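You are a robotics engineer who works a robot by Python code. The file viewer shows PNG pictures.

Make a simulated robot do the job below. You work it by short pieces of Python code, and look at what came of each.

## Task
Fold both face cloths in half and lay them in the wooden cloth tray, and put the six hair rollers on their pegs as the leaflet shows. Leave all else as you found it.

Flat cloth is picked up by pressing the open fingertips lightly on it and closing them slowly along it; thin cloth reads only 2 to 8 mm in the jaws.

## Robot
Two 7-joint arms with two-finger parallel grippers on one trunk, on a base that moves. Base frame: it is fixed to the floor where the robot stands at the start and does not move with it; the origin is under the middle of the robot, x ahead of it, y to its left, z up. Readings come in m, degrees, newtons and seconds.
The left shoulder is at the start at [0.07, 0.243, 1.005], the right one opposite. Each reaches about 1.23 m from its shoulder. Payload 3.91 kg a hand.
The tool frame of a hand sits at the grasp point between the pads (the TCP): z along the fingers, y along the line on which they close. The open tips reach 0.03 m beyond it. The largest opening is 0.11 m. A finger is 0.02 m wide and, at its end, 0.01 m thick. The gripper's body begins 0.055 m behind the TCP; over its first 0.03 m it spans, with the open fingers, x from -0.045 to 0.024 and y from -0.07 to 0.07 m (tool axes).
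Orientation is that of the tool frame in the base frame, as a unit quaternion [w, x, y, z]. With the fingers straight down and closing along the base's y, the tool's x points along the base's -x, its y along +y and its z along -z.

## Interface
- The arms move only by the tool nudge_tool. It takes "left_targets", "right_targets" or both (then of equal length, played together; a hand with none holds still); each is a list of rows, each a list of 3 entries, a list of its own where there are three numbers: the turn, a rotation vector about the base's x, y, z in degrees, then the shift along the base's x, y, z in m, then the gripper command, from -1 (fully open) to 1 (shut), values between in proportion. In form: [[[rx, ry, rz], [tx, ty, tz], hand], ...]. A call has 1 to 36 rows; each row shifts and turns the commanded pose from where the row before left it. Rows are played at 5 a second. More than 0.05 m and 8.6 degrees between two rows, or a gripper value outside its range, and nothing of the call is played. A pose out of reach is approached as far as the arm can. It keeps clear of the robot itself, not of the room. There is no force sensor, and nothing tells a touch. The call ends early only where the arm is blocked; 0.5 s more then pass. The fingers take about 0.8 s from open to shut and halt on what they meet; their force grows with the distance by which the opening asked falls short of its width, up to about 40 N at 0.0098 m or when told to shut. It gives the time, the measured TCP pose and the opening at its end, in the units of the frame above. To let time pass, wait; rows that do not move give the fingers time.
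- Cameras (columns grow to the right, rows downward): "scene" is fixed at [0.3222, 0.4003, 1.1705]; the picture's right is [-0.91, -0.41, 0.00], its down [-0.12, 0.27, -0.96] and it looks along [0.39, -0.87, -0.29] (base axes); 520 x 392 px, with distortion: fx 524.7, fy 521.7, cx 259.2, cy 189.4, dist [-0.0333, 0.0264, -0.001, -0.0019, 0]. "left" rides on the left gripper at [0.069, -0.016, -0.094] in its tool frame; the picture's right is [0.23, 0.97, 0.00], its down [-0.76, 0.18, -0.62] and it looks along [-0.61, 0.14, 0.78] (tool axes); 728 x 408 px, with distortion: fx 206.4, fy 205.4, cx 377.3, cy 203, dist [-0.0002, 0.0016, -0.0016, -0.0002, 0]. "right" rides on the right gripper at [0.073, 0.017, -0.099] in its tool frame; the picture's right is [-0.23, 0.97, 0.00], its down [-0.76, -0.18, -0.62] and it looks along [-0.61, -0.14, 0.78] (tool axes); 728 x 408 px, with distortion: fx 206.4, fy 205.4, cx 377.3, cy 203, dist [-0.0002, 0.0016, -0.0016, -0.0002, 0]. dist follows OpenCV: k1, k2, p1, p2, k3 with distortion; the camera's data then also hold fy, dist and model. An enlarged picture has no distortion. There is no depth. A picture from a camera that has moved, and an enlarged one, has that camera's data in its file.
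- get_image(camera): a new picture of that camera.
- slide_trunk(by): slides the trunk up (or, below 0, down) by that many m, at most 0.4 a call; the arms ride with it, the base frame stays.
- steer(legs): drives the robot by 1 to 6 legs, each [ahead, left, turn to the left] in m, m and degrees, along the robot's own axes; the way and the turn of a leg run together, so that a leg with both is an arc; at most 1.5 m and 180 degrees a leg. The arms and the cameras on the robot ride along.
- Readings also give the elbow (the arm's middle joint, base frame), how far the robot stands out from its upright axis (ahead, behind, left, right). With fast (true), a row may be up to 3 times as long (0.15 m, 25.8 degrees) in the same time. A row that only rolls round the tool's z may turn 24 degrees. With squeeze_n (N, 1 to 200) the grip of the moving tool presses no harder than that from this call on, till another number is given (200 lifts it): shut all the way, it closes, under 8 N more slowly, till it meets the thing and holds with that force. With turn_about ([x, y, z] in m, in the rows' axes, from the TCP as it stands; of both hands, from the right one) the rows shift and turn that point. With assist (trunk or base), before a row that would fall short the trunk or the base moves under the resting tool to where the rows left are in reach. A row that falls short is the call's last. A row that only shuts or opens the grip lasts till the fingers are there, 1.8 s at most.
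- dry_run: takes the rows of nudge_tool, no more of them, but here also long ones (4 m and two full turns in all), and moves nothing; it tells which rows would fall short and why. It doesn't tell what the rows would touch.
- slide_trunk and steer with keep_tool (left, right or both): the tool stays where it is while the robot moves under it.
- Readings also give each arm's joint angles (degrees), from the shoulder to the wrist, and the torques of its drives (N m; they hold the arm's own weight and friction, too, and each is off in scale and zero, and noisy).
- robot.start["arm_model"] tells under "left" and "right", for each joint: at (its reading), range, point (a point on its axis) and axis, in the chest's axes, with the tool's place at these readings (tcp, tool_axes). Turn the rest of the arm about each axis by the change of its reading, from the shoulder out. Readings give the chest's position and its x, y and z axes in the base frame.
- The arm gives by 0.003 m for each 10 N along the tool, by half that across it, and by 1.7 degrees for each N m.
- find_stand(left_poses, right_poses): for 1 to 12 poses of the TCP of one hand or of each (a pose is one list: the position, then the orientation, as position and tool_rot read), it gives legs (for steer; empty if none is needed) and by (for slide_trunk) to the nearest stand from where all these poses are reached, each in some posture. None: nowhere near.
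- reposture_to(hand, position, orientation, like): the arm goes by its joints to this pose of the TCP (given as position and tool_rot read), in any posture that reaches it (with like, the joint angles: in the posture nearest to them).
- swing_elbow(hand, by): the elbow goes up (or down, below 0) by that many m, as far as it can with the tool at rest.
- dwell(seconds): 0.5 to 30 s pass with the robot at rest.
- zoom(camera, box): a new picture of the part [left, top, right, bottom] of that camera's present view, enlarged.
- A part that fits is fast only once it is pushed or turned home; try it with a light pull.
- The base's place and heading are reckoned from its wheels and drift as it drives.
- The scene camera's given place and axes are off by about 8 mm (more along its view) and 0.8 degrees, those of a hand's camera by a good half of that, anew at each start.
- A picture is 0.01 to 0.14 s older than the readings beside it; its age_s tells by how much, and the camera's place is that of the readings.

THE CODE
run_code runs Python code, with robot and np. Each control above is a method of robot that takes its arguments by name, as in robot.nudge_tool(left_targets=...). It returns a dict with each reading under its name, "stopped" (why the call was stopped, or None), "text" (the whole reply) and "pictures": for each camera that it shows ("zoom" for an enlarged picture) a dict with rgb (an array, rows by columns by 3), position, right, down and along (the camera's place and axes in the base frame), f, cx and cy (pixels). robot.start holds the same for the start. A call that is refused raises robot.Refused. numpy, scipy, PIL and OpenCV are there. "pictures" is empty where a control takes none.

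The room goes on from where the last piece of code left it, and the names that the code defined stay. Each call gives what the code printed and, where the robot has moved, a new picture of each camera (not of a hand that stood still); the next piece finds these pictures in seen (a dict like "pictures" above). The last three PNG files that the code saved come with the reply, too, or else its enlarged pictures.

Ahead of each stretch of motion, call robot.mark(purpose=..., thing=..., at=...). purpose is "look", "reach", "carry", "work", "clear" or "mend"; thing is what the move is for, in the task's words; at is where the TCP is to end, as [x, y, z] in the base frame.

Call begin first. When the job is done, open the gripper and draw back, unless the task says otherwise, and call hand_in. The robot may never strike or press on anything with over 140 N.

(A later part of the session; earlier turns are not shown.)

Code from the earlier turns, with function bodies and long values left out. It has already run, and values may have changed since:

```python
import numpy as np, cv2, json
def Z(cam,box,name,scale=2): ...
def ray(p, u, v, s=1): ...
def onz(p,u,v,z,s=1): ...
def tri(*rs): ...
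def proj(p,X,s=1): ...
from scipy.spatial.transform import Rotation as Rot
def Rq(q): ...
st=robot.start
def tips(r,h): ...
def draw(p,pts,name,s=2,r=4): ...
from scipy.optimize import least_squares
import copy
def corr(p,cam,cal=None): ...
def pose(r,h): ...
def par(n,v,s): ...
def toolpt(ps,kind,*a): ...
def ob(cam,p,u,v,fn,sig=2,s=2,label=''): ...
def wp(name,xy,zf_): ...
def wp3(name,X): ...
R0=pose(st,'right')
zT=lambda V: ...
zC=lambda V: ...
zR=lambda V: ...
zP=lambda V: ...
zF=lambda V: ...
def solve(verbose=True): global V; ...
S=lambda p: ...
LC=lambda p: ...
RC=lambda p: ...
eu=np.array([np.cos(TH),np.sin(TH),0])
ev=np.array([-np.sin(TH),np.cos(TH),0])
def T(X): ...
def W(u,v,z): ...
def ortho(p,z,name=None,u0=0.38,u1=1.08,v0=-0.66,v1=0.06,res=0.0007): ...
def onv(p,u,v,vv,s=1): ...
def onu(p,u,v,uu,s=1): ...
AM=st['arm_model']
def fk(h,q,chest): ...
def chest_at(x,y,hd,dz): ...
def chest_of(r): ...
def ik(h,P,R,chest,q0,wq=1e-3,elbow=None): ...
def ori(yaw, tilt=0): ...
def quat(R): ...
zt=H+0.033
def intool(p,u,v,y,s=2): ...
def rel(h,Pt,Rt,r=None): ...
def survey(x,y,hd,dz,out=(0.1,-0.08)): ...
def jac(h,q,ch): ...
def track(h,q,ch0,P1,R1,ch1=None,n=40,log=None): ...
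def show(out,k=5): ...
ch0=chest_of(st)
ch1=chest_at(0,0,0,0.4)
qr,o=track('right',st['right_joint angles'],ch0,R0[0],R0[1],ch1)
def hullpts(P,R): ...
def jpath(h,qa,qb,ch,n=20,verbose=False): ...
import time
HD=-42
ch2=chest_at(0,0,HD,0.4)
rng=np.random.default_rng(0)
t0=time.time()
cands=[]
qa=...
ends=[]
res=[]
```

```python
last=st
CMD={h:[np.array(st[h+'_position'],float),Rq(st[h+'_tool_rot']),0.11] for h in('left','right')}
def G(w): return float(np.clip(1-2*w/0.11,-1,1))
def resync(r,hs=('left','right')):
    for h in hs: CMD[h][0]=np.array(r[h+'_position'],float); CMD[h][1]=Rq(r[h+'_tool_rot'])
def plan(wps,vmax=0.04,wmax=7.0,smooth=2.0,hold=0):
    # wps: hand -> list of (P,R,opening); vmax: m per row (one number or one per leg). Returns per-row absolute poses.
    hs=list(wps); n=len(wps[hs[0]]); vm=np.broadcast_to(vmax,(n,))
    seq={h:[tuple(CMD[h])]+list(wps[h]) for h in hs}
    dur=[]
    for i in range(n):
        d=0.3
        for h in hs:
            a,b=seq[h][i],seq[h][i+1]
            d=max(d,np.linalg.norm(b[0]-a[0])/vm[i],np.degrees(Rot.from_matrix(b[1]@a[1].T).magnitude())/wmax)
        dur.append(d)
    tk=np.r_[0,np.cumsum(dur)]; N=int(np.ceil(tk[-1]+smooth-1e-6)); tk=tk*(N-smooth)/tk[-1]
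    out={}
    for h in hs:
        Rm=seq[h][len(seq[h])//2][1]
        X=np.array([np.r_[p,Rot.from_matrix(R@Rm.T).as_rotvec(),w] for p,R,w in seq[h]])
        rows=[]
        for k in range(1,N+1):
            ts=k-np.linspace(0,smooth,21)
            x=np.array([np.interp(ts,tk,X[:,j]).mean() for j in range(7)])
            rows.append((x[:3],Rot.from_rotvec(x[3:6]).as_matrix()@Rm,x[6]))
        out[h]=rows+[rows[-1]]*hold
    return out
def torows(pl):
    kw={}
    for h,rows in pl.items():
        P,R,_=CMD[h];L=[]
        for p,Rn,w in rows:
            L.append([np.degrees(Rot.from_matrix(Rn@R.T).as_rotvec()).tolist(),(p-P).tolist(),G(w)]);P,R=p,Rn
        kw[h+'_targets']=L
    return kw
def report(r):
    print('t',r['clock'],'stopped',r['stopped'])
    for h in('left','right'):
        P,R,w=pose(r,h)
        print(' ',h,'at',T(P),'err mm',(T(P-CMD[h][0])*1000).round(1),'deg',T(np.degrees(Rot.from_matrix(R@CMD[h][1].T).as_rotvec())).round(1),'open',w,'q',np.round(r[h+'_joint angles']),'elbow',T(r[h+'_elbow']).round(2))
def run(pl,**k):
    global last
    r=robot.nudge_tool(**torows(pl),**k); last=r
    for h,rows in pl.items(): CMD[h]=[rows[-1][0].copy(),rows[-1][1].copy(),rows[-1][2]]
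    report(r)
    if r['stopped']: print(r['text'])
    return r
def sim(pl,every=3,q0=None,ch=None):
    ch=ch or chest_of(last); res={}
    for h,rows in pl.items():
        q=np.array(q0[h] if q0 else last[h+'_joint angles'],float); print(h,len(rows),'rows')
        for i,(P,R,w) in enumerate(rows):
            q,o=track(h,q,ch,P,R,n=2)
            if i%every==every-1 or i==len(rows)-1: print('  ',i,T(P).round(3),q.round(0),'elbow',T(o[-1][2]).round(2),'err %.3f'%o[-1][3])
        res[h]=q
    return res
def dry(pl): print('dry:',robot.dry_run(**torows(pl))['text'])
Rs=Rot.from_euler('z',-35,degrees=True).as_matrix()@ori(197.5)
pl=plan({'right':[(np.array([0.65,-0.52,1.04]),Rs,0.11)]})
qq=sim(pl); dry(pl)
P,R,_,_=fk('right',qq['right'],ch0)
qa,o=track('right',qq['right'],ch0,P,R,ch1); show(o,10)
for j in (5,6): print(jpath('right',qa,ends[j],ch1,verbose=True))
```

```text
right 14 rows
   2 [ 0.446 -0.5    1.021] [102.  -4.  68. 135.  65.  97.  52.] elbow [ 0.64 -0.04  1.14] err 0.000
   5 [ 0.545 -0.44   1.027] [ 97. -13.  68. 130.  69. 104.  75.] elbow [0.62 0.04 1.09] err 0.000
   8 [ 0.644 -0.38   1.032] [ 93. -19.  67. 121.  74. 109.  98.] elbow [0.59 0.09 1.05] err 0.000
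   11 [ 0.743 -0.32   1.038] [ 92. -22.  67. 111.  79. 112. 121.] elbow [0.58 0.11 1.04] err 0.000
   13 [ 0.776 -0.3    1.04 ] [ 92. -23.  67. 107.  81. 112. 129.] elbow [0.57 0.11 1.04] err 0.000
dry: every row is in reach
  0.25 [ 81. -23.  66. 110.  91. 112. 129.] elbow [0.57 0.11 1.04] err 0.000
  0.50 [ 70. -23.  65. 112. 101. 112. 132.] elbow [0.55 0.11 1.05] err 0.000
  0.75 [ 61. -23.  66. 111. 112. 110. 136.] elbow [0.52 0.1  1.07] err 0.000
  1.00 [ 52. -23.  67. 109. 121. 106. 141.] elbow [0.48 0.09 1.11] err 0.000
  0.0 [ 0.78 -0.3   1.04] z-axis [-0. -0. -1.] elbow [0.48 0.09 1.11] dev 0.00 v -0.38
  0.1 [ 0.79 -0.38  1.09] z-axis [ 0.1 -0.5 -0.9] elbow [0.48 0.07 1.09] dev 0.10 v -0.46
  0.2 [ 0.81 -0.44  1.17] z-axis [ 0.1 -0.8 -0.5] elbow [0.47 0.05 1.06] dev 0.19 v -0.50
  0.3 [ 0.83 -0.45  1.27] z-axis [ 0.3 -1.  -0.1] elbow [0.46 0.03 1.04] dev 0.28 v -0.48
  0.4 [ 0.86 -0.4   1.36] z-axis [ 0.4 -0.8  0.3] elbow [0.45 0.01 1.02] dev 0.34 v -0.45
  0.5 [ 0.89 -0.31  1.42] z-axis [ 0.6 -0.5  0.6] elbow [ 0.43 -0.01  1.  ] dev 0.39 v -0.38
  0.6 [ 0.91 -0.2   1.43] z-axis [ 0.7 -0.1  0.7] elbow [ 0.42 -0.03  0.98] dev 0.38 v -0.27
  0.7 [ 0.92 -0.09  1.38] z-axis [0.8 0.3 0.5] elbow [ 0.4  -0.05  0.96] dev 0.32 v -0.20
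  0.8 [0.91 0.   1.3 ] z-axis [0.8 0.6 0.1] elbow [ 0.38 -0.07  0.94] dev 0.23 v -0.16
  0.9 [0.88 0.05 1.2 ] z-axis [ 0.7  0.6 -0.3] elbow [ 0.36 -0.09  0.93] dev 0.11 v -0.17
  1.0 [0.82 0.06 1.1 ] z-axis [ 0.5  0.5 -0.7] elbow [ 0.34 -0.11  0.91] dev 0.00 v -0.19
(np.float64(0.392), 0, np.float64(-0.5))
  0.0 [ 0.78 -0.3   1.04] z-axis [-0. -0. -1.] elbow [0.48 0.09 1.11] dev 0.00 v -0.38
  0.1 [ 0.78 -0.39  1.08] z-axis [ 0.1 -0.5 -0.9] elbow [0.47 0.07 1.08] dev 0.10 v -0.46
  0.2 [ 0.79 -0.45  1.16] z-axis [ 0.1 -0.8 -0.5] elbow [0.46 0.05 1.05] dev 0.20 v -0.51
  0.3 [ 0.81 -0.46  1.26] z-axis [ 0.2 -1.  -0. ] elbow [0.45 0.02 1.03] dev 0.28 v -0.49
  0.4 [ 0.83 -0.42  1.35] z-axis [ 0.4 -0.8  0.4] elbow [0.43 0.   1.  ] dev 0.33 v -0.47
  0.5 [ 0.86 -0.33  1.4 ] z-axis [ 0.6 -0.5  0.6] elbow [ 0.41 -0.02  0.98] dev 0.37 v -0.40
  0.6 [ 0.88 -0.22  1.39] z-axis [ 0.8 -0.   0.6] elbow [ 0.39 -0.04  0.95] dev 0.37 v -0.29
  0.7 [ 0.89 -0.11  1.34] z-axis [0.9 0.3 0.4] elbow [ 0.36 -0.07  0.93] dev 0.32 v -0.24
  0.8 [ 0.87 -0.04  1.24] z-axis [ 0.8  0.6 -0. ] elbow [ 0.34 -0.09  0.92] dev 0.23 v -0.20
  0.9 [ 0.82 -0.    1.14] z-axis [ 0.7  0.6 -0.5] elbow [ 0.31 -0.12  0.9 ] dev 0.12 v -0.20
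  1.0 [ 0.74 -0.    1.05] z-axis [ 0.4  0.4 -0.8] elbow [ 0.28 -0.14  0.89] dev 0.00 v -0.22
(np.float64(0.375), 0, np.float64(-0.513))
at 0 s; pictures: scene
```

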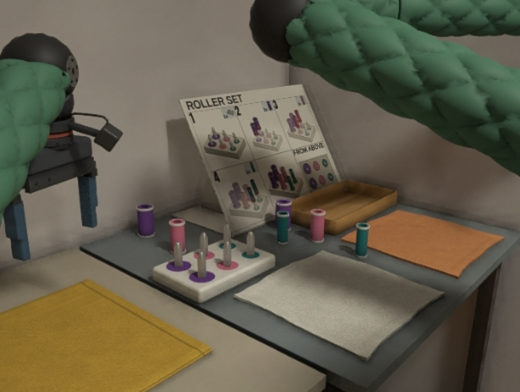

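```python
t0=time.time()
cands=[]
for it in range(130):
    wr=np.array([rng.uniform(.45,.7),rng.uniform(-.56,-.4),rng.uniform(1.1,1.28)])
    az=np.radians(rng.uniform(-100,-40)); lean=rng.uniform(40,100); yw=rng.uniform(-50,40)
    Rs=Rot.from_rotvec(np.array([np.sin(az),-np.cos(az),0])*np.radians(lean)).as_matrix()@Rot.from_euler('z',yw,degrees=True).as_matrix()@R0[1]
    Ps=wr+0.19*Rs[:,2]
    if (hullpts(Ps,Rs)@ev).min()<-0.55: continue
    qa,o=track('right',st['right_joint angles'],ch0,Ps,Rs,n=10)
    if max(x[3] for x in o)>0.002 or min(x[2][2] for x in o)<0.95: continue
    qa2,o2=track('right',qa,ch0,Ps,Rs,ch1,n=8)
    if max(x[3] for x in o2)>0.002: continue
    cands.append((Ps,Rs,qa2,np.degrees(az),lean,yw,o[-1][2],qa))
res=[]
for i,c in enumerate(cands):
    for j,qb in enumerate(ends):
        res.append((jpath('right',c[2],qb,ch1,n=10),i,j))
res.sort(key=lambda x:x[0][0])
for r,i,j in res[:14]:
    c=cands[i]; print([float(x) for x in r],i,j,c[0].round(2),np.round(c[3:6]),c[7].round(0),c[2].round(0),c[6].round(2))
print(len(cands),time.time()-t0)
```

```text
[0.225, 0.0, -0.444] 6 5 [ 0.83 -0.68  1.24] [-46.  94.  29.] [ 84. -15.  58.  99. 149.  43.  59.] [ 38.  -8.  45. 100. 164.  28.  89.] [ 0.6  -0.13  0.97]
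[0.227, 0.0, -0.444] 6 4 [ 0.83 -0.68  1.24] [-46.  94.  29.] [ 84. -15.  58.  99. 149.  43.  59.] [ 38.  -8.  45. 100. 164.  28.  89.] [ 0.6  -0.13  0.97]
[0.227, 0.0, -0.439] 7 5 [ 0.81 -0.67  1.27] [-48.  97.   8.] [ 86. -17.  57. 100. 148.  41.  76.] [ 40. -11.  46. 104. 162.  27. 104.] [ 0.6  -0.11  0.99]
[0.228, 0.0, -0.439] 7 4 [ 0.81 -0.67  1.27] [-48.  97.   8.] [ 86. -17.  57. 100. 148.  41.  76.] [ 40. -11.  46. 104. 162.  27. 104.] [ 0.6  -0.11  0.99]
[0.23, 0.0, -0.444] 6 6 [ 0.83 -0.68  1.24] [-46.  94.  29.] [ 84. -15.  58.  99. 149.  43.  59.] [ 38.  -8.  45. 100. 164.  28.  89.] [ 0.6  -0.13  0.97]
[0.23, 0.0, -0.439] 7 6 [ 0.81 -0.67  1.27] [-48.  97.   8.] [ 86. -17.  57. 100. 148.  41.  76.] [ 40. -11.  46. 104. 162.  27. 104.] [ 0.6  -0.11  0.99]
[0.232, 0.0, -0.444] 6 3 [ 0.83 -0.68  1.24] [-46.  94.  29.] [ 84. -15.  58.  99. 149.  43.  59.] [ 38.  -8.  45. 100. 164.  28.  89.] [ 0.6  -0.13  0.97]
[0.235, 0.0, -0.439] 7 3 [ 0.81 -0.67  1.27] [-48.  97.   8.] [ 86. -17.  57. 100. 148.  41.  76.] [ 40. -11.  46. 104. 162.  27. 104.] [ 0.6  -0.11  0.99]
[0.242, 0.0, -0.444] 6 2 [ 0.83 -0.68  1.24] [-46.  94.  29.] [ 84. -15.  58.  99. 149.  43.  59.] [ 38.  -8.  45. 100. 164.  28.  89.] [ 0.6  -0.13  0.97]
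[0.244, 0.0, -0.439] 7 2 [ 0.81 -0.67  1.27] [-48.  97.   8.] [ 86. -17.  57. 100. 148.  41.  76.] [ 40. -11.  46. 104. 162.  27. 104.] [ 0.6  -0.11  0.99]
[0.253, 0.0, -0.444] 6 1 [ 0.83 -0.68  1.24] [-46.  94.  29.] [ 84. -15.  58.  99. 149.  43.  59.] [ 38.  -8.  45. 100. 164.  28.  89.] [ 0.6  -0.13  0.97]
[0.255, 0.0, -0.439] 7 1 [ 0.81 -0.67  1.27] [-48.  97.   8.] [ 86. -17.  57. 100. 148.  41.  76.] [ 40. -11.  46. 104. 162.  27. 104.] [ 0.6  -0.11  0.99]
[0.264, 0.0, -0.444] 6 0 [ 0.83 -0.68  1.24] [-46.  94.  29.] [ 84. -15.  58.  99. 149.  43.  59.] [ 38.  -8.  45. 100. 164.  28.  89.] [ 0.6  -0.13  0.97]
[0.265, 0.0, -0.485] 27 6 [ 0.8  -0.7   1.24] [-57.  85. -15.] [ 88. -17.  59.  99. 127.  43. 105.] [ 56. -20.  66. 103. 155.  26. 104.] [ 0.6  -0.12  1.  ]
29 9.509344816207886
at 0 s; pictures: none, as the robot has not moved
```

```python
def fkb(h,Q,ch):
    # batched forward kinematics
    m=AM[h];n=len(Q);R=np.tile(np.eye(3),(n,1,1));t=np.zeros((n,3));pts=[];axs=[]
    for i in range(7):
        p=R@np.array(m['point'][i])+t; a=R@np.array(m['axis'][i]); a/=np.linalg.norm(a,axis=1,keepdims=True)
        pts.append(p);axs.append(a)
        Ri=Rot.from_rotvec(a*np.radians(Q[:,i]-m['at'][i])[:,None]).as_matrix()
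        R=Ri@R; t=np.einsum('nij,nj->ni',Ri,t-p)+p
    cp,cR=ch
    return cp+(R@np.array(m['tcp'])+t)@cR.T, cR@R@np.array(m['tool_axes']).T, cp+np.stack(pts,1)@cR.T, np.stack(axs,1)@cR.T
HL=np.array([[0,.065,.03],[0,-.065,.03],[.1,0,-.11],[-.045,.07,-.07],[-.045,-.07,-.07]])
def optpath(qa,qb,ch,N=16,lam=6,vlim=-0.58,keepswivel=1.0):
    rg=np.array(AM['right']['range']); Pe,Re,pe,_=fk('right',qb,ch)
    def f(x):
        Q=np.vstack([qa,x.reshape(N,7)]); P,R,pts,ax=fkb('right',Q,ch)
        Qm=(Q[1:]+Q[:-1])/2; Pm,_,pm,am=fkb('right',Qm,ch)
        J=np.concatenate([np.cross(am,Pm[:,None]-pm),am],2).transpose(0,2,1)
        nv=np.stack([(-1)**k*np.linalg.det(np.delete(J,k,2)) for k in range(7)],1); nv/=np.linalg.norm(nv,axis=1,keepdims=True)
        dQ=np.diff(Q,axis=0)
        hull=P[:,None]+HL@R.transpose(0,2,1)
        r=[dQ.ravel()*0.5,lam*(nv*dQ).sum(1),np.diff(P,axis=0).ravel()*150,np.diff(Q,2,axis=0).ravel()*0.7,
           np.minimum(hull[1:]@ev-vlim,0).ravel()*3000,np.minimum(pts[1:,5]@ev-0.06+0.6,0)*3000,np.minimum(pts[1:,3]@ev+0.45,0)*2000,
           np.minimum(P[1:,2]-1.0,0)*2000,np.minimum(pts[1:,5,2]-1.0,0)*2000,np.maximum(P[1:,2]-1.35,0)*1000,np.maximum(P[1:]@eu-0.85,0)*1000,
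           np.minimum(Q[1:]-rg[:,0]-6,0).ravel()*5,np.maximum(Q[1:]-rg[:,1]+6,0).ravel()*5,
           (P[-1]-Pe)*1500,np.degrees(Rot.from_matrix(R[-1]@Re.T).as_rotvec())*5,(pts[-1,3]-pe[3])*150*keepswivel]
        return np.concatenate(r)
    x0=np.array([qa+(qb-qa)*s for s in np.linspace(0,1,N+1)[1:]]).ravel()
    o=least_squares(f,x0,max_nfev=60)
    return np.vstack([qa,o.x.reshape(N,7)]),o.cost
t0=time.time()
Q,c=optpath(qr,ends[6],ch1); print(c,time.time()-t0)
def showQ(Q,ch):
    P,R,pts,_=fkb('right',Q,ch); q=Q[0]
    for i in range(len(Q)):
        q,o=track('right',q,ch,P[i],R[i],n=4)
        print(T(P[i]).round(2),T(R[i][:,2]).round(1),Q[i].round(0),'sim',q.round(0),T(o[-1][2]).round(2),'%.3f'%o[-1][3])
showQ(Q,ch1)
```

```text
1812.3018214848312 12.34308934211731
[ 0.38 -0.54  1.02] [-0.  0. -1.] [ 86.  10. 118. 137. 113.  74.  30.] sim [ 86.  10. 118. 137. 113.  74.  30.] [ 0.68 -0.17  1.36] 0.000
[ 0.39 -0.52  1.08] [-0.4  0.  -0.9] [ 85.  -0. 109. 135.  86.  71.  42.] sim [ 86.  -0. 109. 135.  86.  70.  43.] [ 0.66 -0.08  1.36] 0.000
[ 0.4  -0.52  1.16] [-0.7 -0.2 -0.7] [ 79. -10.  98. 133.  65.  71.  58.] sim [ 80. -10.  99. 133.  64.  69.  58.] [0.63 0.   1.31] 0.000
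[ 0.41 -0.51  1.23] [-0.8 -0.4 -0.4] [ 68. -17.  86. 131.  48.  70.  73.] sim [ 69. -17.  88. 131.  47.  69.  75.] [0.58 0.06 1.22] 0.000
[ 0.43 -0.51  1.29] [-0.9 -0.5  0. ] [ 53. -18.  75. 129.  35.  66.  88.] sim [ 55. -18.  76. 129.  34.  65.  89.] [0.52 0.05 1.12] 0.000
[ 0.48 -0.52  1.31] [-0.6 -0.6  0.5] [ 37. -17.  66. 128.  26.  55.  96.] sim [ 39. -18.  68. 128.  24.  54.  98.] [0.43 0.02 1.01] 0.000
[ 0.53 -0.5   1.31] [-0.2 -0.7  0.7] [ 22. -17.  58. 129.  20.  40. 100.] sim [ 24. -18.  60. 129.  17.  40. 103.] [ 0.32 -0.01  0.94] 0.000
[ 0.57 -0.47  1.29] [ 0.2 -0.6  0.8] [ 11. -17.  51. 132.  15.  25. 101.] sim [ 12. -18.  52. 132.  12.  25. 104.] [ 0.23 -0.04  0.9 ] 0.000
[ 0.61 -0.42  1.26] [ 0.5 -0.5  0.7] [  3. -17.  45. 135.  11.   9.  98.] sim [  4. -18.  45. 135.   7.   9. 102.] [ 0.16 -0.06  0.89] 0.000
[ 0.64 -0.37  1.23] [ 0.8 -0.4  0.5] [ -1. -16.  39. 137.   7.  -6.  94.] sim [ -1. -16.  38. 137.   3.  -6.  99.] [ 0.12 -0.08  0.88] 0.000
[ 0.67 -0.32  1.2 ] [ 0.9 -0.3  0.3] [ -3. -15.  33. 138.   4. -21.  90.] sim [ -4. -14.  32. 138.   0. -21.  94.] [ 0.11 -0.1   0.88] 0.000
[ 0.69 -0.27  1.18] [ 1.  -0.2  0.1] [ -3. -13.  27. 138.   1. -35.  86.] sim [ -4. -11.  26. 138.  -2. -35.  90.] [ 0.11 -0.12  0.87] 0.000
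[ 0.71 -0.21  1.15] [ 1.  -0.1 -0.1] [ -2. -11.  22. 137.  -0. -49.  82.] sim [ -3.  -8.  20. 137.  -2. -49.  87.] [ 0.13 -0.14  0.87] 0.000
[ 0.72 -0.16  1.12] [ 0.9  0.1 -0.3] [  0.  -8.  17. 136.   0. -63.  79.] sim [ -1.  -5.  15. 136.  -0. -63.  83.] [ 0.16 -0.16  0.87] 0.000
[ 0.73 -0.11  1.1 ] [ 0.8  0.2 -0.5] [  3.  -6.  12. 132.   3. -77.  76.] sim [  3.  -2.  10. 132.   4. -77.  80.] [ 0.2  -0.18  0.87] 0.000
[ 0.74 -0.05  1.07] [ 0.7  0.3 -0.7] [  7.  -3.   8. 128.   8. -90.  72.] sim [  7.   0.   6. 128.  10. -89.  76.] [ 0.24 -0.18  0.88] 0.000
[ 0.74 -0.    1.05] [ 0.4  0.4 -0.8] [  12.   -2.    5.  121.   14. -102.   68.] sim [  12.    2.    2.  121.   17. -101.   71.] [ 0.29 -0.18  0.89] 0.000
at 0 s; pictures: none, as the robot has not moved
```

```python
t0=time.time()
ends2=[]
for u,v,z,tl in ((.66,-.48,1.1,60),(.66,-.48,1.15,70),(.72,-.48,1.12,60),(.72,-.48,1.18,75),(.62,-.48,1.08,50),(.68,-.48,1.08,45)):
    Pe=W(u,v,z);Re=ori(90,tl); sh=fk('right',qa,ch2)[2][1]
    for inw in (0.0,0.06):
        qb,e,pts=ik('right',Pe,Re,ch2,[20,10,-20,95,20,-60,85],elbow=(sh+Pe-.19*Re[:,2])/2+[0,0,-.3]+inw*ev)
        ends2.append(qb); print(len(ends2)-1,qb.round(0),e.round(4),fk('right',qb,ch1)[0].round(2),T(pts[3]).round(2))
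for it in range(100):
    wr=np.array([rng.uniform(.55,.72),rng.uniform(-.56,-.45),rng.uniform(1.15,1.28)])
    az=np.radians(rng.uniform(-80,-40)); lean=rng.uniform(65,105); yw=rng.uniform(-30,40)
    Rs=Rot.from_rotvec(np.array([np.sin(az),-np.cos(az),0])*np.radians(lean)).as_matrix()@Rot.from_euler('z',yw,degrees=True).as_matrix()@R0[1]
    Ps=wr+0.19*Rs[:,2]
    if (hullpts(Ps,Rs)@ev).min()<-0.53: continue
    qa,o=track('right',st['right_joint angles'],ch0,Ps,Rs,n=10)
    if max(x[3] for x in o)>0.002 or min(x[2][2] for x in o)<0.93: continue
    qa2,o2=track('right',qa,ch0,Ps,Rs,ch1,n=8)
    if max(x[3] for x in o2)>0.002: continue
    cands.append((Ps,Rs,qa2,np.degrees(az),lean,yw,o[-1][2],qa))
res=[]
for i,c in enumerate(cands):
    if c[2][5]>60: continue
    for j,qb in enumerate(ends2):
        res.append((jpath('right',c[2],qb,ch1,n=8),i,j))
res.sort(key=lambda x:x[0][0])
seen_i={}
for r,i,j in res:
    if seen_i.get(i,0)>=2: continue
    seen_i[i]=seen_i.get(i,0)+1
    if sum(seen_i.values())>18: break
    c=cands[i]; print([float(x) for x in r],i,j,c[0].round(2),np.round(c[3:6]),c[7].round(0),c[2].round(0),c[6].round(2))
print(len(cands),time.time()-t0)
```

```text
0 [ 15.   0.  -1. 116.  21. -74.  73.] 0.0 [ 0.8  -0.16  1.1 ] [ 0.13 -0.33  0.9 ]
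1 [ 15.  -8.   5. 116.  19. -77.  64.] 0.0 [ 0.8  -0.16  1.1 ] [ 0.16 -0.26  0.9 ]
2 [ 15.   1.  -1. 118.  25. -67.  72.] 0.0 [ 0.8  -0.16  1.15] [ 0.13 -0.33  0.9 ]
3 [ 15.  -8.   5. 118.  23. -71.  63.] 0.0 [ 0.8  -0.16  1.15] [ 0.16 -0.26  0.9 ]
4 [ 21.  -1.  -3. 109.  20. -73.  74.] 0.0 [ 0.85 -0.14  1.12] [ 0.18 -0.34  0.92]
5 [ 21.  -9.   3. 109.  16. -76.  65.] 0.0 [ 0.85 -0.14  1.12] [ 0.21 -0.27  0.92]
6 [ 20.  -0.  -3. 112.  24. -61.  73.] 0.0 [ 0.85 -0.14  1.18] [ 0.17 -0.34  0.92]
7 [ 20.  -8.   3. 112.  23. -65.  64.] 0.0 [ 0.85 -0.14  1.18] [ 0.2  -0.27  0.92]
8 [ 14.   1.  -1. 118.  19. -85.  73.] 0.0 [ 0.76 -0.18  1.08] [ 0.11 -0.32  0.89]
9 [ 14.  -8.   5. 118.  15. -88.  64.] 0.0 [ 0.76 -0.18  1.08] [ 0.15 -0.26  0.9 ]
10 [ 20.  -0.  -3. 110.  16. -88.  75.] 0.0 [ 0.82 -0.15  1.08] [ 0.17 -0.34  0.91]
11 [ 20.  -8.   3. 110.  10. -90.  66.] 0.0 [ 0.82 -0.15  1.08] [ 0.2  -0.27  0.92]
[0.136, 0.0, -0.459] 54 7 [ 0.76 -0.67  1.27] [-43.  91.  32.] [ 89. -18.  60. 107. 148.  54.  51.] [ 21.  11.  26. 112. 160.  48. 119.] [ 0.59 -0.11  1.02]
[0.147, 0.0, -0.447] 71 7 [ 0.83 -0.68  1.23] [-43.  98.  22.] [ 83. -16.  59. 100. 159.  42.  61.] [ 32.  -3.  39. 100. 163.  24. 107.] [ 0.6  -0.13  0.96]
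[0.148, 0.0, -0.459] 54 6 [ 0.76 -0.67  1.27] [-43.  91.  32.] [ 89. -18.  60. 107. 148.  54.  51.] [ 21.  11.  26. 112. 160.  48. 119.] [ 0.59 -0.11  1.02]
[0.149, 0.0, -0.452] 29 7 [ 0.83 -0.69  1.27] [-46. 102.   4.] [ 86. -15.  59.  98. 159.  38.  75.] [ 36.  -4.  41. 100. 164.  22. 119.] [ 0.6  -0.13  0.99]
[0.15, 0.0, -0.431] 60 7 [ 0.83 -0.66  1.26] [-42.  97.  19.] [ 84. -16.  56. 100. 155.  45.  69.] [ 32.  -3.  36. 103. 163.  29. 111.] [ 0.6  -0.12  0.97]
[0.153, 0.0, -0.475] 72 7 [ 0.81 -0.69  1.22] [-44.  94.  -5.] [ 89. -18.  66. 103. 156.  44.  81.] [ 30.  -2.  39. 103. 163.  30. 135.] [ 0.6  -0.11  1.01]
[0.157, 0.0, -0.447] 71 3 [ 0.83 -0.68  1.23] [-43.  98.  22.] [ 83. -16.  59. 100. 159.  42.  61.] [ 32.  -3.  39. 100. 163.  24. 107.] [ 0.6  -0.13  0.96]
[0.158, 0.0, -0.452] 29 3 [ 0.83 -0.69  1.27] [-46. 102.   4.] [ 86. -15.  59.  98. 159.  38.  75.] [ 36.  -4.  41. 100. 164.  22. 119.] [ 0.6  -0.13  0.99]
[0.159, 0.0, -0.431] 60 3 [ 0.83 -0.66  1.26] [-42.  97.  19.] [ 84. -16.  56. 100. 155.  45.  69.] [ 32.  -3.  36. 103. 163.  29. 111.] [ 0.6  -0.12  0.97]
[0.162, 0.0, -0.453] 59 7 [ 0.76 -0.67  1.18] [-46.  92.   8.] [ 80. -19.  59. 111. 154.  49.  74.] [ 26.  -7.  41. 108. 163.  30. 118.] [ 0.59 -0.09  0.93]
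[0.163, 0.0, -0.475] 72 3 [ 0.81 -0.69  1.22] [-44.  94.  -5.] [ 89. -18.  66. 103. 156.  44.  81.] [ 30.  -2.  39. 103. 163.  30. 135.] [ 0.6  -0.11  1.01]
[0.164, 0.0, -0.482] 37 7 [ 0.68 -0.7   1.23] [-53.  98.  30.] [ 80. -15.  56. 116. 155.  49.  44.] [ 27.  -9.  46. 116. 163.  28.  85.] [ 0.6  -0.13  0.93]
[0.166, 0.0, -0.457] 46 7 [ 0.77 -0.66  1.18] [-47.  93. -12.] [ 80. -20.  60. 110. 154.  46.  92.] [ 28. -10.  43. 107. 163.  27. 134.] [ 0.58 -0.08  0.94]
[0.169, 0.0, -0.444] 6 7 [ 0.83 -0.68  1.24] [-46.  94.  29.] [ 84. -15.  58.  99. 149.  43.  59.] [ 38.  -8.  45. 100. 164.  28.  89.] [ 0.6  -0.13  0.97]
[0.171, 0.0, -0.439] 7 7 [ 0.81 -0.67  1.27] [-48.  97.   8.] [ 86. -17.  57. 100. 148.  41.  76.] [ 40. -11.  46. 104. 162.  27. 104.] [ 0.6  -0.11  0.99]
[0.171, 0.0, -0.453] 59 3 [ 0.76 -0.67  1.18] [-46.  92.   8.] [ 80. -19.  59. 111. 154.  49.  74.] [ 26.  -7.  41. 108. 163.  30. 118.] [ 0.59 -0.09  0.93]
[0.173, 0.0, -0.434] 41 7 [ 0.83 -0.65  1.19] [-41.  83.  -4.] [ 88. -20.  64. 102. 143.  51.  93.] [ 32.  -5.  38. 103. 162.  41. 134.] [ 0.59 -0.09  1.  ]
[0.173, 0.0, -0.443] 64 7 [ 0.71 -0.62  1.25] [-48.  95. -25.] [ 80. -21.  51. 117. 148.  53. 109.] [ 28. -14.  42. 120. 163.  34. 141.] [ 0.58 -0.07  0.94]
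76 16.818673610687256
at 0 s; pictures: none, as the robot has not moved
```

```python
t0=time.time()
for Ps,az,lean,yw in ((W(.72,-.33,1.1),-60,35,-10),(W(.74,-.36,1.15),-50,60,0)):
    a=np.radians(az)
    Rs=Rot.from_rotvec(np.array([np.sin(a),-np.cos(a),0])*np.radians(lean)).as_matrix()@Rot.from_euler('z',yw,degrees=True).as_matrix()@R0[1]
    qa,o=track('right',st['right_joint angles'],ch0,Ps,Rs,n=10); show(o,10)
    qa2,o2=track('right',qa,ch0,Ps,Rs,ch1,n=8); show(o2,8)
    print([jpath('right',qa2,e,ch1) for e in (ends2[0],ends2[3],ends2[8])])
    if lean==35:
        Q,c=optpath(qa2,ends2[8],ch1,N=14,lam=5); print(c); showQ(Q,ch1)
print(time.time()-t0)
```

```text
1.00 [ 78. -22.  44. 123.  98. 102.  99.] elbow [0.57 0.11 0.92] err 0.000
  1.00 [ 29. -22.  44. 128. 138.  92. 124.] elbow [0.35 0.04 0.98] err 0.000
[(np.float64(0.311), 0, np.float64(-0.435)), (np.float64(0.279), 0, np.float64(-0.433)), (np.float64(0.324), 0, np.float64(-0.438))]
826.5067194718079
[ 0.72 -0.33  1.1 ] [ 0.4 -0.4 -0.8] [ 29. -22.  44. 128. 138.  92. 124.] sim [ 29. -22.  44. 128. 138.  92. 124.] [0.35 0.04 0.98] 0.000
[ 0.75 -0.34  1.11] [ 0.6 -0.5 -0.6] [ 20. -18.  36. 127. 141.  76. 117.] sim [ 20. -18.  36. 127. 141.  76. 117.] [ 0.3  -0.01  0.93] 0.000
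[ 0.76 -0.31  1.11] [ 0.7 -0.6 -0.4] [ 11. -15.  29. 127. 142.  61. 114.] sim [ 11. -15.  29. 127. 142.  61. 114.] [ 0.24 -0.05  0.9 ] 0.000
[ 0.77 -0.29  1.11] [ 0.8 -0.5 -0.1] [  4. -12.  23. 126. 139.  46. 113.] sim [  4. -12.  23. 126. 139.  46. 113.] [ 0.18 -0.1   0.88] 0.000
[ 0.77 -0.25  1.11] [ 0.9 -0.4  0.1] [ -1.  -9.  18. 124. 132.  33. 112.] sim [ -1.  -9.  18. 124. 132.  33. 112.] [ 0.15 -0.13  0.87] 0.000
[ 0.76 -0.22  1.11] [ 0.9 -0.3  0.2] [ -4.  -7.  16. 122. 121.  20. 110.] sim [ -4.  -7.  16. 122. 121.  21. 110.] [ 0.13 -0.16  0.87] 0.000
[ 0.76 -0.19  1.11] [ 0.9 -0.2  0.3] [ -5.  -6.  15. 121. 108.  10. 106.] sim [ -5.  -6.  14. 121. 108.  10. 106.] [ 0.12 -0.17  0.87] 0.000
[ 0.76 -0.16  1.11] [ 0.9 -0.   0.4] [ -5.  -7.  14. 120.  93.   2. 100.] sim [ -5.  -6.  14. 120.  92.   2. 101.] [ 0.12 -0.16  0.87] 0.000
[ 0.77 -0.13  1.11] [0.9 0.1 0.4] [ -4.  -9.  15. 119.  78.  -6.  93.] sim [ -7.   5.   5. 119. 100.   9.  79.] [ 0.14 -0.27  0.87] 0.000
[ 0.77 -0.09  1.1 ] [0.9 0.2 0.3] [ -3. -10.  15. 120.  62. -15.  87.] sim [ -5.  21.  -7. 120. 113.  20.  55.] [ 0.19 -0.4   0.9 ] 0.000
[ 0.78 -0.06  1.1 ] [0.9 0.3 0.2] [ -2.  -9.  14. 120.  48. -25.  82.] sim [  1.  37. -20. 120. 128.  29.  35.] [ 0.28 -0.49  0.97] 0.000
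[ 0.78 -0.03  1.09] [0.9 0.5 0. ] [  0.  -7.  11. 121.  36. -37.  80.] sim [ 12.  48. -34. 121. 145.  36.  16.] [ 0.36 -0.55  1.05] 0.000
[0.79 0.   1.09] [ 0.8  0.5 -0.2] [  3.  -4.   7. 121.  28. -51.  79.] sim [ 37.  58. -62. 121. 161.  42.   8.] [ 0.47 -0.57  1.17] 0.000
[0.79 0.03 1.08] [ 0.7  0.6 -0.4] [  8.   0.   2. 120.  23. -67.  78.] sim [ 102.   48. -140.  119.  162.   46.   40.] [ 0.61 -0.47  1.46] 0.029
[0.78 0.06 1.08] [ 0.6  0.5 -0.6] [ 14.   4.  -3. 119.  21. -83.  77.] sim [  97.   47. -140.  111.  162.   31.   32.] [ 0.62 -0.46  1.43] 0.156
  1.00 [ 78. -22.  45. 128. 119.  87.  88.] elbow [0.57 0.11 0.93] err 0.000
  1.00 [ 26. -22.  46. 132. 153.  70. 114.] elbow [0.33 0.04 0.96] err 0.000
[(np.float64(0.278), 0, np.float64(-0.433)), (np.float64(0.246), np.float64(0.0), np.float64(-0.432)), (np.float64(0.291), 0, np.float64(-0.435))]
14.165081977844238
at 0 s; pictures: none, as the robot has not moved
```

```python
a=np.radians(-50)
Ps=W(.72,-.34,1.17)
Rs=Rot.from_rotvec(np.array([np.sin(a),-np.cos(a),0])*np.radians(55)).as_matrix()@R0[1]
pl=plan({'right':[(Ps,Rs,0.11)]})
sim(pl); d=robot.dry_run(**torows(pl)); print(d['text'])
if d['text'].startswith('every row'):
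    robot.mark(purpose='reach',thing='orange face cloth',at=Ps.tolist())
    r=run(pl)
```

```text
right 13 rows
   2 [ 0.441 -0.503  1.045] [106.  -6.  65. 137.  70.  94.  44.] elbow [ 0.63 -0.04  1.17] err 0.000
   5 [ 0.534 -0.449  1.087] [103. -17.  62. 136.  82.  94.  58.] elbow [0.59 0.07 1.14] err 0.000
   8 [ 0.627 -0.394  1.128] [ 91. -22.  52. 133.  98.  97.  73.] elbow [0.58 0.11 1.04] err 0.000
   11 [ 0.712 -0.345  1.166] [ 81. -23.  43. 128. 111.  94.  87.] elbow [0.57 0.12 0.96] err 0.000
   12 [ 0.72 -0.34  1.17] [ 81. -23.  42. 127. 112.  92.  88.] elbow [0.57 0.12 0.95] err 0.000
every row is in reach
t 3.8 stopped None
  left at [0.7856 0.1924 0.9291] err mm [-0.   2.1  0. ] deg [-0.   0.1  0. ] open 0.1099 q [  78.   15.  -60.   89.   77. -116.   68.] elbow [0.46 0.51 0.92]
  right at [ 0.7175 -0.3397  1.1711] err mm [-2.5  0.3  1.1] deg [-0.1  0.1  0.1] open 0.1099 q [ 77. -17.  36. 129. 115. 101.  91.] elbow [0.59 0.07 0.91]
at 4 s; pictures: scene, right
```

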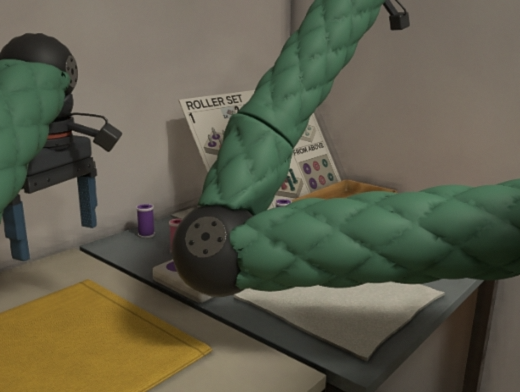

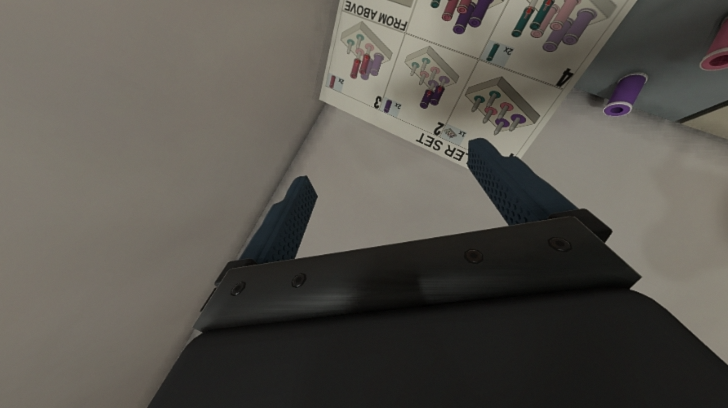

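```python
r1=last; pic1=seen['right']
zu1=Z('right',[590,30,728,130],'a.png')
chn=chest_of(last); chu=(chn[0]+[0,0,0.4],chn[1]); q=np.array(last['right_joint angles'])
P,R,_,_=fk('right',q,chn)
old=copy.deepcopy(AM['right']['range'])
for lim in (-23,-17,-12):
    AM['right']['range'][1][0]=lim
    qa2,o2=track('right',q,chn,P,R,chu,n=16); show(o2,4)
    print([jpath('right',qa2,e,chu) for e in (ends2[0],ends2[3],ends2[8])])
AM['right']['range']=old
print('ride',[jpath('right',q,e,chu) for e in (ends2[0],ends2[3],ends2[8],ends[6],ends[2])])
print(last['trunk travel left (down, up)'],last['robot x, y, heading'],last['chest position'])
```

```text
0.25 [ 67. -20.  40. 134. 122.  96.  92.] elbow [0.56 0.09 0.93] err 0.000
  0.50 [ 56. -23.  43. 138. 131.  91.  96.] elbow [0.5  0.1  0.94] err 0.000
  0.75 [ 42. -23.  44. 139. 141.  87. 104.] elbow [0.43 0.08 0.94] err 0.000
  1.00 [ 28. -23.  43. 137. 150.  80. 113.] elbow [0.34 0.05 0.97] err 0.000
[(np.float64(0.28), np.float64(0.0), np.float64(-0.423)), (np.float64(0.25), 0, np.float64(-0.422)), (np.float64(0.293), 0, np.float64(-0.426))]
  0.25 [ 64. -17.  37. 134. 124. 100.  95.] elbow [0.56 0.07 0.9 ] err 0.000
  0.50 [ 51. -17.  38. 138. 134.  98. 101.] elbow [0.5  0.05 0.9 ] err 0.000
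  0.75 [ 36. -17.  38. 139. 144.  92. 111.] elbow [0.42 0.02 0.9 ] err 0.000
  1.00 [ 23. -17.  37. 137. 151.  84. 120.] elbow [ 0.32 -0.01  0.93] err 0.000
[(np.float64(0.268), np.float64(0.0), np.float64(-0.418)), (np.float64(0.24), 0, np.float64(-0.418)), (np.float64(0.282), 0, np.float64(-0.42))]
  0.25 [ 61. -12.  33. 134. 127. 105.  98.] elbow [0.57 0.02 0.87] err 0.000
  0.50 [ 47. -12.  34. 138. 137. 102. 106.] elbow [0.51 0.   0.86] err 0.000
  0.75 [ 33. -12.  34. 139. 146.  96. 116.] elbow [ 0.41 -0.03  0.87] err 0.000
  1.00 [ 19. -12.  33. 137. 153.  87. 126.] elbow [ 0.31 -0.06  0.91] err 0.000
[(np.float64(0.26), np.float64(0.0), np.float64(-0.415)), (np.float64(0.233), 0, np.float64(-0.415)), (np.float64(0.275), 0, np.float64(-0.417))]
ride [(np.float64(0.222), 0, np.float64(-0.435)), (np.float64(0.187), 0, np.float64(-0.432)), (np.float64(0.232), 0, np.float64(-0.438)), (np.float64(0.235), 0, np.float64(-0.443)), (np.float64(0.27), 0, np.float64(-0.436))]
[-0.45, 0.49] [-0.0007, -0.0012, -0.1] [0.0112, 0.0001, 1.0046]
at 4 s; pictures: a.png
```

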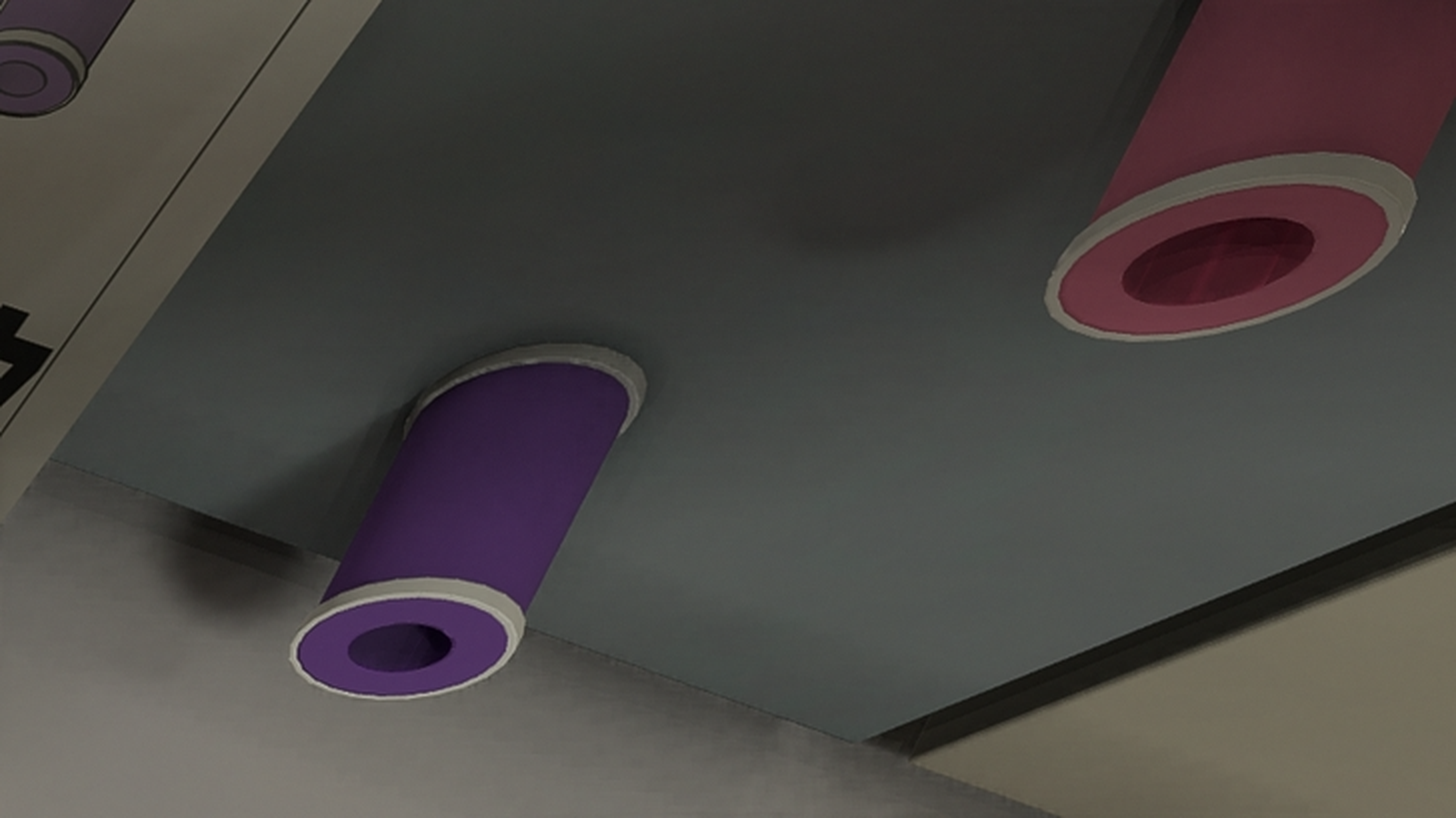

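```python
robot.mark(purpose='reach',thing='orange face cloth',at=list(last['right_position']))
last=r=robot.slide_trunk(by=0.4,keep_tool='both'); report(r); print(r['text'])
```

```text
t 6.8 stopped None
  left at [0.7855 0.1925 0.9286] err mm [-0.2  2.2 -0.5] deg [-0.   0.1  0. ] open 0.1099 q [  70.   18.  -66.   91.   69. -107.   66.] elbow [0.43 0.53 1.  ]
  right at [ 0.7177 -0.3394  1.1714] err mm [-2.3  0.6  1.4] deg [-0.  -0.1  0. ] open 0.1099 q [ 61. -22.  42. 137. 127.  93.  94.] elbow [0.53 0.1  0.94]
clock: 6.8
left_position: [0.807, -0.0526, 0.9286]
left_tool_rot: [-0.001, 0.001, 1.0, 0.001]
left_opening: 0.1099
left_joint angles: [69.6, 17.5, -66.0, 90.7, 69.4, -106.7, 65.9]
left_joint torques: [53.43, -1.88, 19.61, 6.84, 0.07, 0.02, 0.55]
left_elbow: [0.5679, 0.3717, 0.9956]
right_position: [0.5824, -0.5395, 1.1714]
right_tool_rot: [0.297, 0.001, 0.887, -0.353]
right_opening: 0.1099
right_joint angles: [61.0, -22.0, 42.3, 136.8, 127.1, 93.2, 93.6]
right_joint torques: [38.44, -0.97, -12.97, 0.37, 0.47, -0.6, 0.07]
right_elbow: [0.5306, -0.0633, 0.9427]
right hand out of reach, approached as far as the arm can: row 1
trunk travel left (down, up): [-0.611, 0.329]
robot x, y, heading: [-0.0007, -0.0012, -0.1]
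stands out: [0.867, 0.27, 0.463, 0.609]
chest position: [0.0123, -0.0001, 1.1633]
chest axes: [[0.9999, 0.0, -0.0104], [0.0, 1.0, 0.0], [0.0104, 0.0, 0.9999]]
at 7 s; pictures: scene
```

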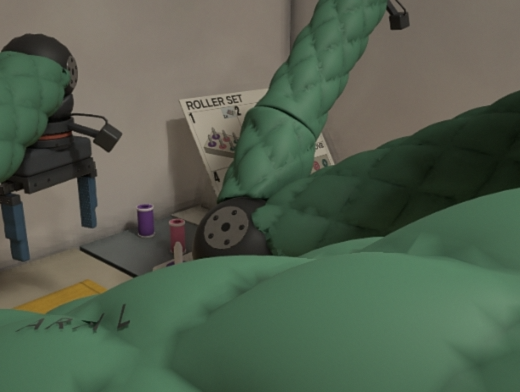

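```python
robot.mark(purpose='reach',thing='orange face cloth',at=(np.array(last['right_position'])+[0,0,0.26]).tolist())
last=r=robot.slide_trunk(by=0.26,keep_tool='left'); resync(r); report(r); print(r['chest position'],r['trunk travel left (down, up)'], [l for l in r['text'].split('\n') if ':' not in l or 'reach' in l])
chn=chest_of(last); q=np.array(last['right_joint angles'])
dz=chn[0][2]-1.0052; ch2=chest_at(0,0,HD,dz)
ends3=[]
for u,v,z,tl in ((.66,-.48,1.1,60),(.66,-.48,1.15,70),(.70,-.48,1.2,80),(.72,-.48,1.2,75),(.62,-.48,1.08,50),(.66,-.52,1.2,80),(.66,-.52,1.25,90)):
    Pe=W(u,v,z);Re=ori(90,tl); sh=fk('right',q,ch2)[2][1]
    for inw in (0.0,0.06):
        qb,e,pts=ik('right',Pe,Re,ch2,[20,10,-20,95,20,-60,85],elbow=(sh+Pe-.19*Re[:,2])/2+[0,0,-.3]+inw*ev)
        ends3.append(qb); print(len(ends3)-1,qb.round(0),e.round(4),fk('right',qb,chn)[0].round(2),T(pts[3]).round(2),[float(x) for x in jpath('right',q,qb,chn)])
```

```text
t 11.2 stopped None
  left at [0.7855 0.1924 0.9288] err mm [0. 0. 0.] deg [0. 0. 0.] open 0.1099 q [ 57.  17. -74.  81.  58. -90.  60.] elbow [0.39 0.5  1.15]
  right at [ 0.7189 -0.3385  1.4312] err mm [0. 0. 0.] deg [0. 0. 0.] open 0.1099 q [ 61. -22.  42. 137. 127.  93.  94.] elbow [0.52 0.1  1.2 ]
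[0.0137, 0.0003, 1.4251] [-0.871, 0.069] []
0 [ 14.   0.  -1. 115.  22. -72.  72.] 0.0 [ 0.8  -0.16  1.09] [ 0.11 -0.32  0.91] [0.248, 0.0, -0.438]
1 [ 14.  -8.   5. 115.  19. -75.  63.] 0.0 [ 0.8  -0.16  1.09] [ 0.15 -0.25  0.92] [0.229, 0.0, -0.435]
2 [ 14.   1.  -1. 117.  25. -65.  71.] 0.0 [ 0.8  -0.16  1.14] [ 0.12 -0.32  0.91] [0.232, 0.0, -0.439]
3 [ 14.  -8.   5. 117.  24. -69.  62.] 0.0 [ 0.8  -0.16  1.14] [ 0.15 -0.26  0.92] [0.213, 0.0, -0.436]
4 [ 17.   0.  -2. 114.  27. -56.  71.] 0.0 [ 0.84 -0.15  1.19] [ 0.15 -0.33  0.92] [0.232, 0.0, -0.435]
5 [ 18.  -8.   4. 114.  27. -60.  61.] 0.0 [ 0.84 -0.15  1.19] [ 0.18 -0.27  0.93] [0.212, 0.0, -0.432]
6 [ 20.  -0.  -3. 112.  24. -61.  73.] 0.0 [ 0.86 -0.14  1.19] [ 0.17 -0.34  0.94] [0.252, 0.0, -0.434]
7 [ 20.  -8.   3. 112.  23. -65.  64.] 0.0 [ 0.86 -0.14  1.19] [ 0.2  -0.27  0.94] [0.231, 0.0, -0.431]
8 [ 12.   1.  -1. 118.  19. -83.  72.] 0.0 [ 0.76 -0.18  1.07] [ 0.1  -0.32  0.91] [0.257, 0.0, -0.441]
9 [ 13.  -8.   5. 118.  15. -86.  64.] 0.0 [ 0.76 -0.18  1.07] [ 0.14 -0.25  0.91] [0.238, 0.0, -0.439]
10 [ 16.   2.   3. 117.  33. -59.  67.] 0.0 [ 0.82 -0.2   1.19] [ 0.13 -0.34  0.92] [0.212, 0.0, -0.441]
11 [ 17.  -6.   9. 117.  32. -63.  59.] 0.0 [ 0.82 -0.2   1.19] [ 0.16 -0.28  0.92] [0.196, 0.0, -0.438]
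12 [ 17.   2.   3. 118.  37. -51.  66.] 0.0 [ 0.82 -0.2   1.24] [ 0.13 -0.35  0.92] [0.201, 0.0, -0.441]
13 [ 18.  -6.   9. 118.  38. -56.  57.] 0.0 [ 0.82 -0.2   1.24] [ 0.17 -0.28  0.93] [0.185, 0.0, -0.437]
at 11 s; pictures: scene, right
```

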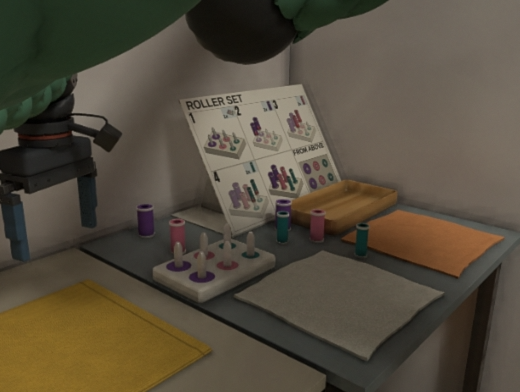

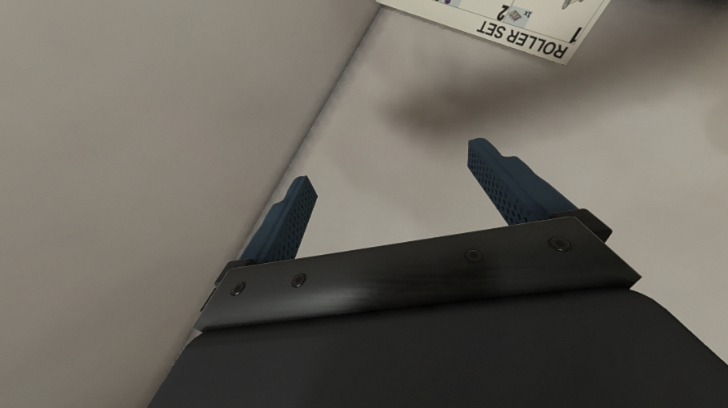

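```python
HD=-40; ch2=chest_at(0,0,HD,dz)
Pe=W(.64,-.52,1.22);Re=ori(90,85); sh=fk('right',q,ch2)[2][1]
qb,e,pts=ik('right',Pe,Re,ch2,[20,10,-20,95,20,-60,85],elbow=(sh+Pe-.19*Re[:,2])/2+[0,0,-.3]+0.05*ev)
print(qb.round(0),e,T(pts[3]))
print(jpath('right',q,qb,chn,verbose=True))
Pb,Rb,_,_=fk('right',qb,chn); print(Pb,quat(Rb))
lw=np.array(last['left_position'])+[0,0,0.19]
print([round(float(np.linalg.norm(hullpts(*fk('right',q+s*(qb-q),chn)[:2])-lw,axis=1).min()),2) for s in np.linspace(0,1,11)])
# after the turn: way to the pinch and on to the tray
ql=np.array(last['left_joint angles'])
for h,qq,vv,vt in (('right',qb,-.54,-.565),('left',ql,-.38,-.405)):
    for Pt,Rt in ((W(.562,vv,zt+.05),ori(90)),(W(.562,vv,zt),ori(90)),(W(.60,vv,zt+.17),ori(90,10)),(W(.83,vt,zt+.14),ori(90,15)),(W(.74,vt,zt+.015),ori(90,15)),(W(.72,vt,zt+.1),ori(90,15)),(W(.562,vv+.31,zt+.08),ori(90)),(W(.562,vv+.31,zt),ori(90)),(W(.58,vv+.31,zt+.2),ori(90,15)),(W(.83,vt,zt+.2),ori(90,15))):
        qq,o=track(h,qq,ch2,Pt,Rt,n=10); print(h,T(Pt).round(2),qq.round(0),T(o[-1][2]).round(2),'vmin %.2f err %.3f'%(min(x[2]@ev for x in o),max(x[3] for x in o)))
```

```text
[ 14.  -4.  11. 121.  36. -60.  59.] 1.909051342559229e-05 [ 0.1472 -0.2858  0.9149]
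  0.0 [ 0.71 -0.34  1.44] z-axis [ 0.7 -0.4 -0.6] elbow [0.53 0.1  1.2 ] dev 0.00 v -0.40
  0.1 [ 0.7  -0.38  1.45] z-axis [ 0.6 -0.7 -0.4] elbow [0.52 0.08 1.16] dev 0.04 v -0.44
  0.2 [ 0.69 -0.4   1.48] z-axis [ 0.4 -0.9 -0.2] elbow [0.5  0.06 1.13] dev 0.08 v -0.44
  0.3 [ 0.69 -0.4   1.52] z-axis [ 0.3 -0.9  0.1] elbow [0.49 0.04 1.09] dev 0.10 v -0.44
  0.4 [ 0.7  -0.37  1.55] z-axis [ 0.3 -0.9  0.4] elbow [0.47 0.02 1.06] dev 0.12 v -0.42
  0.5 [ 0.72 -0.31  1.57] z-axis [ 0.3 -0.6  0.7] elbow [0.44 0.   1.03] dev 0.14 v -0.38
  0.6 [ 0.75 -0.23  1.56] z-axis [ 0.4 -0.3  0.8] elbow [ 0.42 -0.02  1.  ] dev 0.17 v -0.30
  0.7 [ 0.79 -0.15  1.52] z-axis [0.6 0.  0.8] elbow [ 0.39 -0.05  0.97] dev 0.18 v -0.24
  0.8 [ 0.82 -0.08  1.44] z-axis [0.7 0.3 0.6] elbow [ 0.36 -0.07  0.95] dev 0.15 v -0.20
  0.9 [ 0.83 -0.02  1.34] z-axis [0.8 0.5 0.3] elbow [ 0.33 -0.1   0.93] dev 0.09 v -0.18
  1.0 [0.83 0.01 1.21] z-axis [ 0.8  0.6 -0.1] elbow [ 0.29 -0.12  0.91] dev 0.00 v -0.20
(np.float64(0.176), 0, np.float64(-0.443))
[ 0.7918 -0.2352  1.2121] [0.37219899954590396, 0.4124706612584975, 0.6149369244462306, 0.5596324126519273]
[0.55, 0.57, 0.59, 0.62, 0.63, 0.58, 0.51, 0.43, 0.33, 0.25, 0.18]
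right [ 0.56 -0.54  0.84] [  14.    7.   -2.   94.    8. -108.   70.] [ 0.1  -0.37  0.92] vmin -0.37 err 0.000
right [ 0.56 -0.54  0.79] [  13.    7.   -3.   89.    7. -102.   70.] [ 0.1  -0.37  0.91] vmin -0.37 err 0.000
right [ 0.6  -0.54  0.96] [  18.    6.   -1.  101.   10. -111.   71.] [ 0.15 -0.38  0.93] vmin -0.38 err 0.000
right [ 0.83 -0.56  0.93] [ 39.   1.  -3.  64.   8. -89.  71.] [ 0.32 -0.4   1.03] vmin -0.40 err 0.000
right [ 0.74 -0.56  0.81] [ 27.   3.  -2.  69.   9. -83.  69.] [ 0.23 -0.38  0.97] vmin -0.40 err 0.000
right [ 0.72 -0.56  0.89] [ 26.   4.  -2.  80.  10. -93.  70.] [ 0.22 -0.39  0.96] vmin -0.39 err 0.000
right [ 0.56 -0.23  0.87] [   5.   -8.  -20.  105.   -6. -113.   86.] [ 0.09 -0.2   0.9 ] vmin -0.37 err 0.000
right [ 0.56 -0.23  0.79] [   3.   -7.  -20.   98.   -6. -104.   86.] [ 0.07 -0.2   0.9 ] vmin -0.20 err 0.000
right [ 0.58 -0.23  0.99] [   7.  -10.  -21.  116.   -6. -112.   85.] [ 0.11 -0.2   0.91] vmin -0.20 err 0.000
right [ 0.83 -0.56  0.99] [ 41.   0.  -3.  68.   7. -95.  71.] [ 0.33 -0.4   1.04] vmin -0.40 err 0.000
left [ 0.56 -0.38  0.84] [ 56.  13. -90.  87.  58. -81.   9.] [0.6  0.11 1.13] vmin 0.11 err 0.000
left [ 0.56 -0.38  0.79] [ 54.  12. -91.  82.  56. -77.   7.] [0.59 0.1  1.11] vmin 0.10 err 0.000
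left [ 0.6  -0.38  0.96] [ 64.  15. -89.  95.  55. -89.  13.] [0.64 0.11 1.2 ] vmin 0.10 err 0.000
left [ 0.83 -0.4   0.93] [ 67.  10. -88.  64.  56. -76.  -9.] [0.64 0.06 1.22] vmin 0.06 err 0.000
left [ 0.74 -0.4   0.81] [ 60.   9. -92.  65.  49. -72.  -1.] [0.61 0.06 1.16] vmin 0.06 err 0.000
left [ 0.72 -0.41  0.89] [ 63.  12. -91.  76.  51. -79.   2.] [0.63 0.08 1.19] vmin 0.06 err 0.000
left [ 0.56 -0.07  0.87] [ 54.  46. -93. 117.  55. -77.   8.] [0.6  0.41 1.19] vmin 0.12 err 0.000
left [ 0.56 -0.07  0.79] [ 50.  44. -95. 110.  51. -72.   7.] [0.59 0.4  1.16] vmin 0.40 err 0.000
left [ 0.58 -0.07  0.99] [ 61.  48. -91. 128.  47. -88.  15.] [0.62 0.42 1.24] vmin 0.40 err 0.000
left [ 0.83 -0.4   0.99] [ 70.  12. -86.  68.  57. -81.  -9.] [0.65 0.07 1.25] vmin 0.07 err 0.000
at 11 s; pictures: none, as the robot has not moved
```

```python
robot.mark(purpose='reach',thing='orange face cloth',at=Pb.tolist())
try:
    last=r=robot.reposture_to(hand='right',position=Pb.tolist(),orientation=quat(Rb),like=qb.tolist())
    resync(r); report(r); print(r['text'])
except robot.Refused as e: print('refused',e)
```

```text
refused it found no way there; nothing moved
at 11 s; pictures: scene
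```

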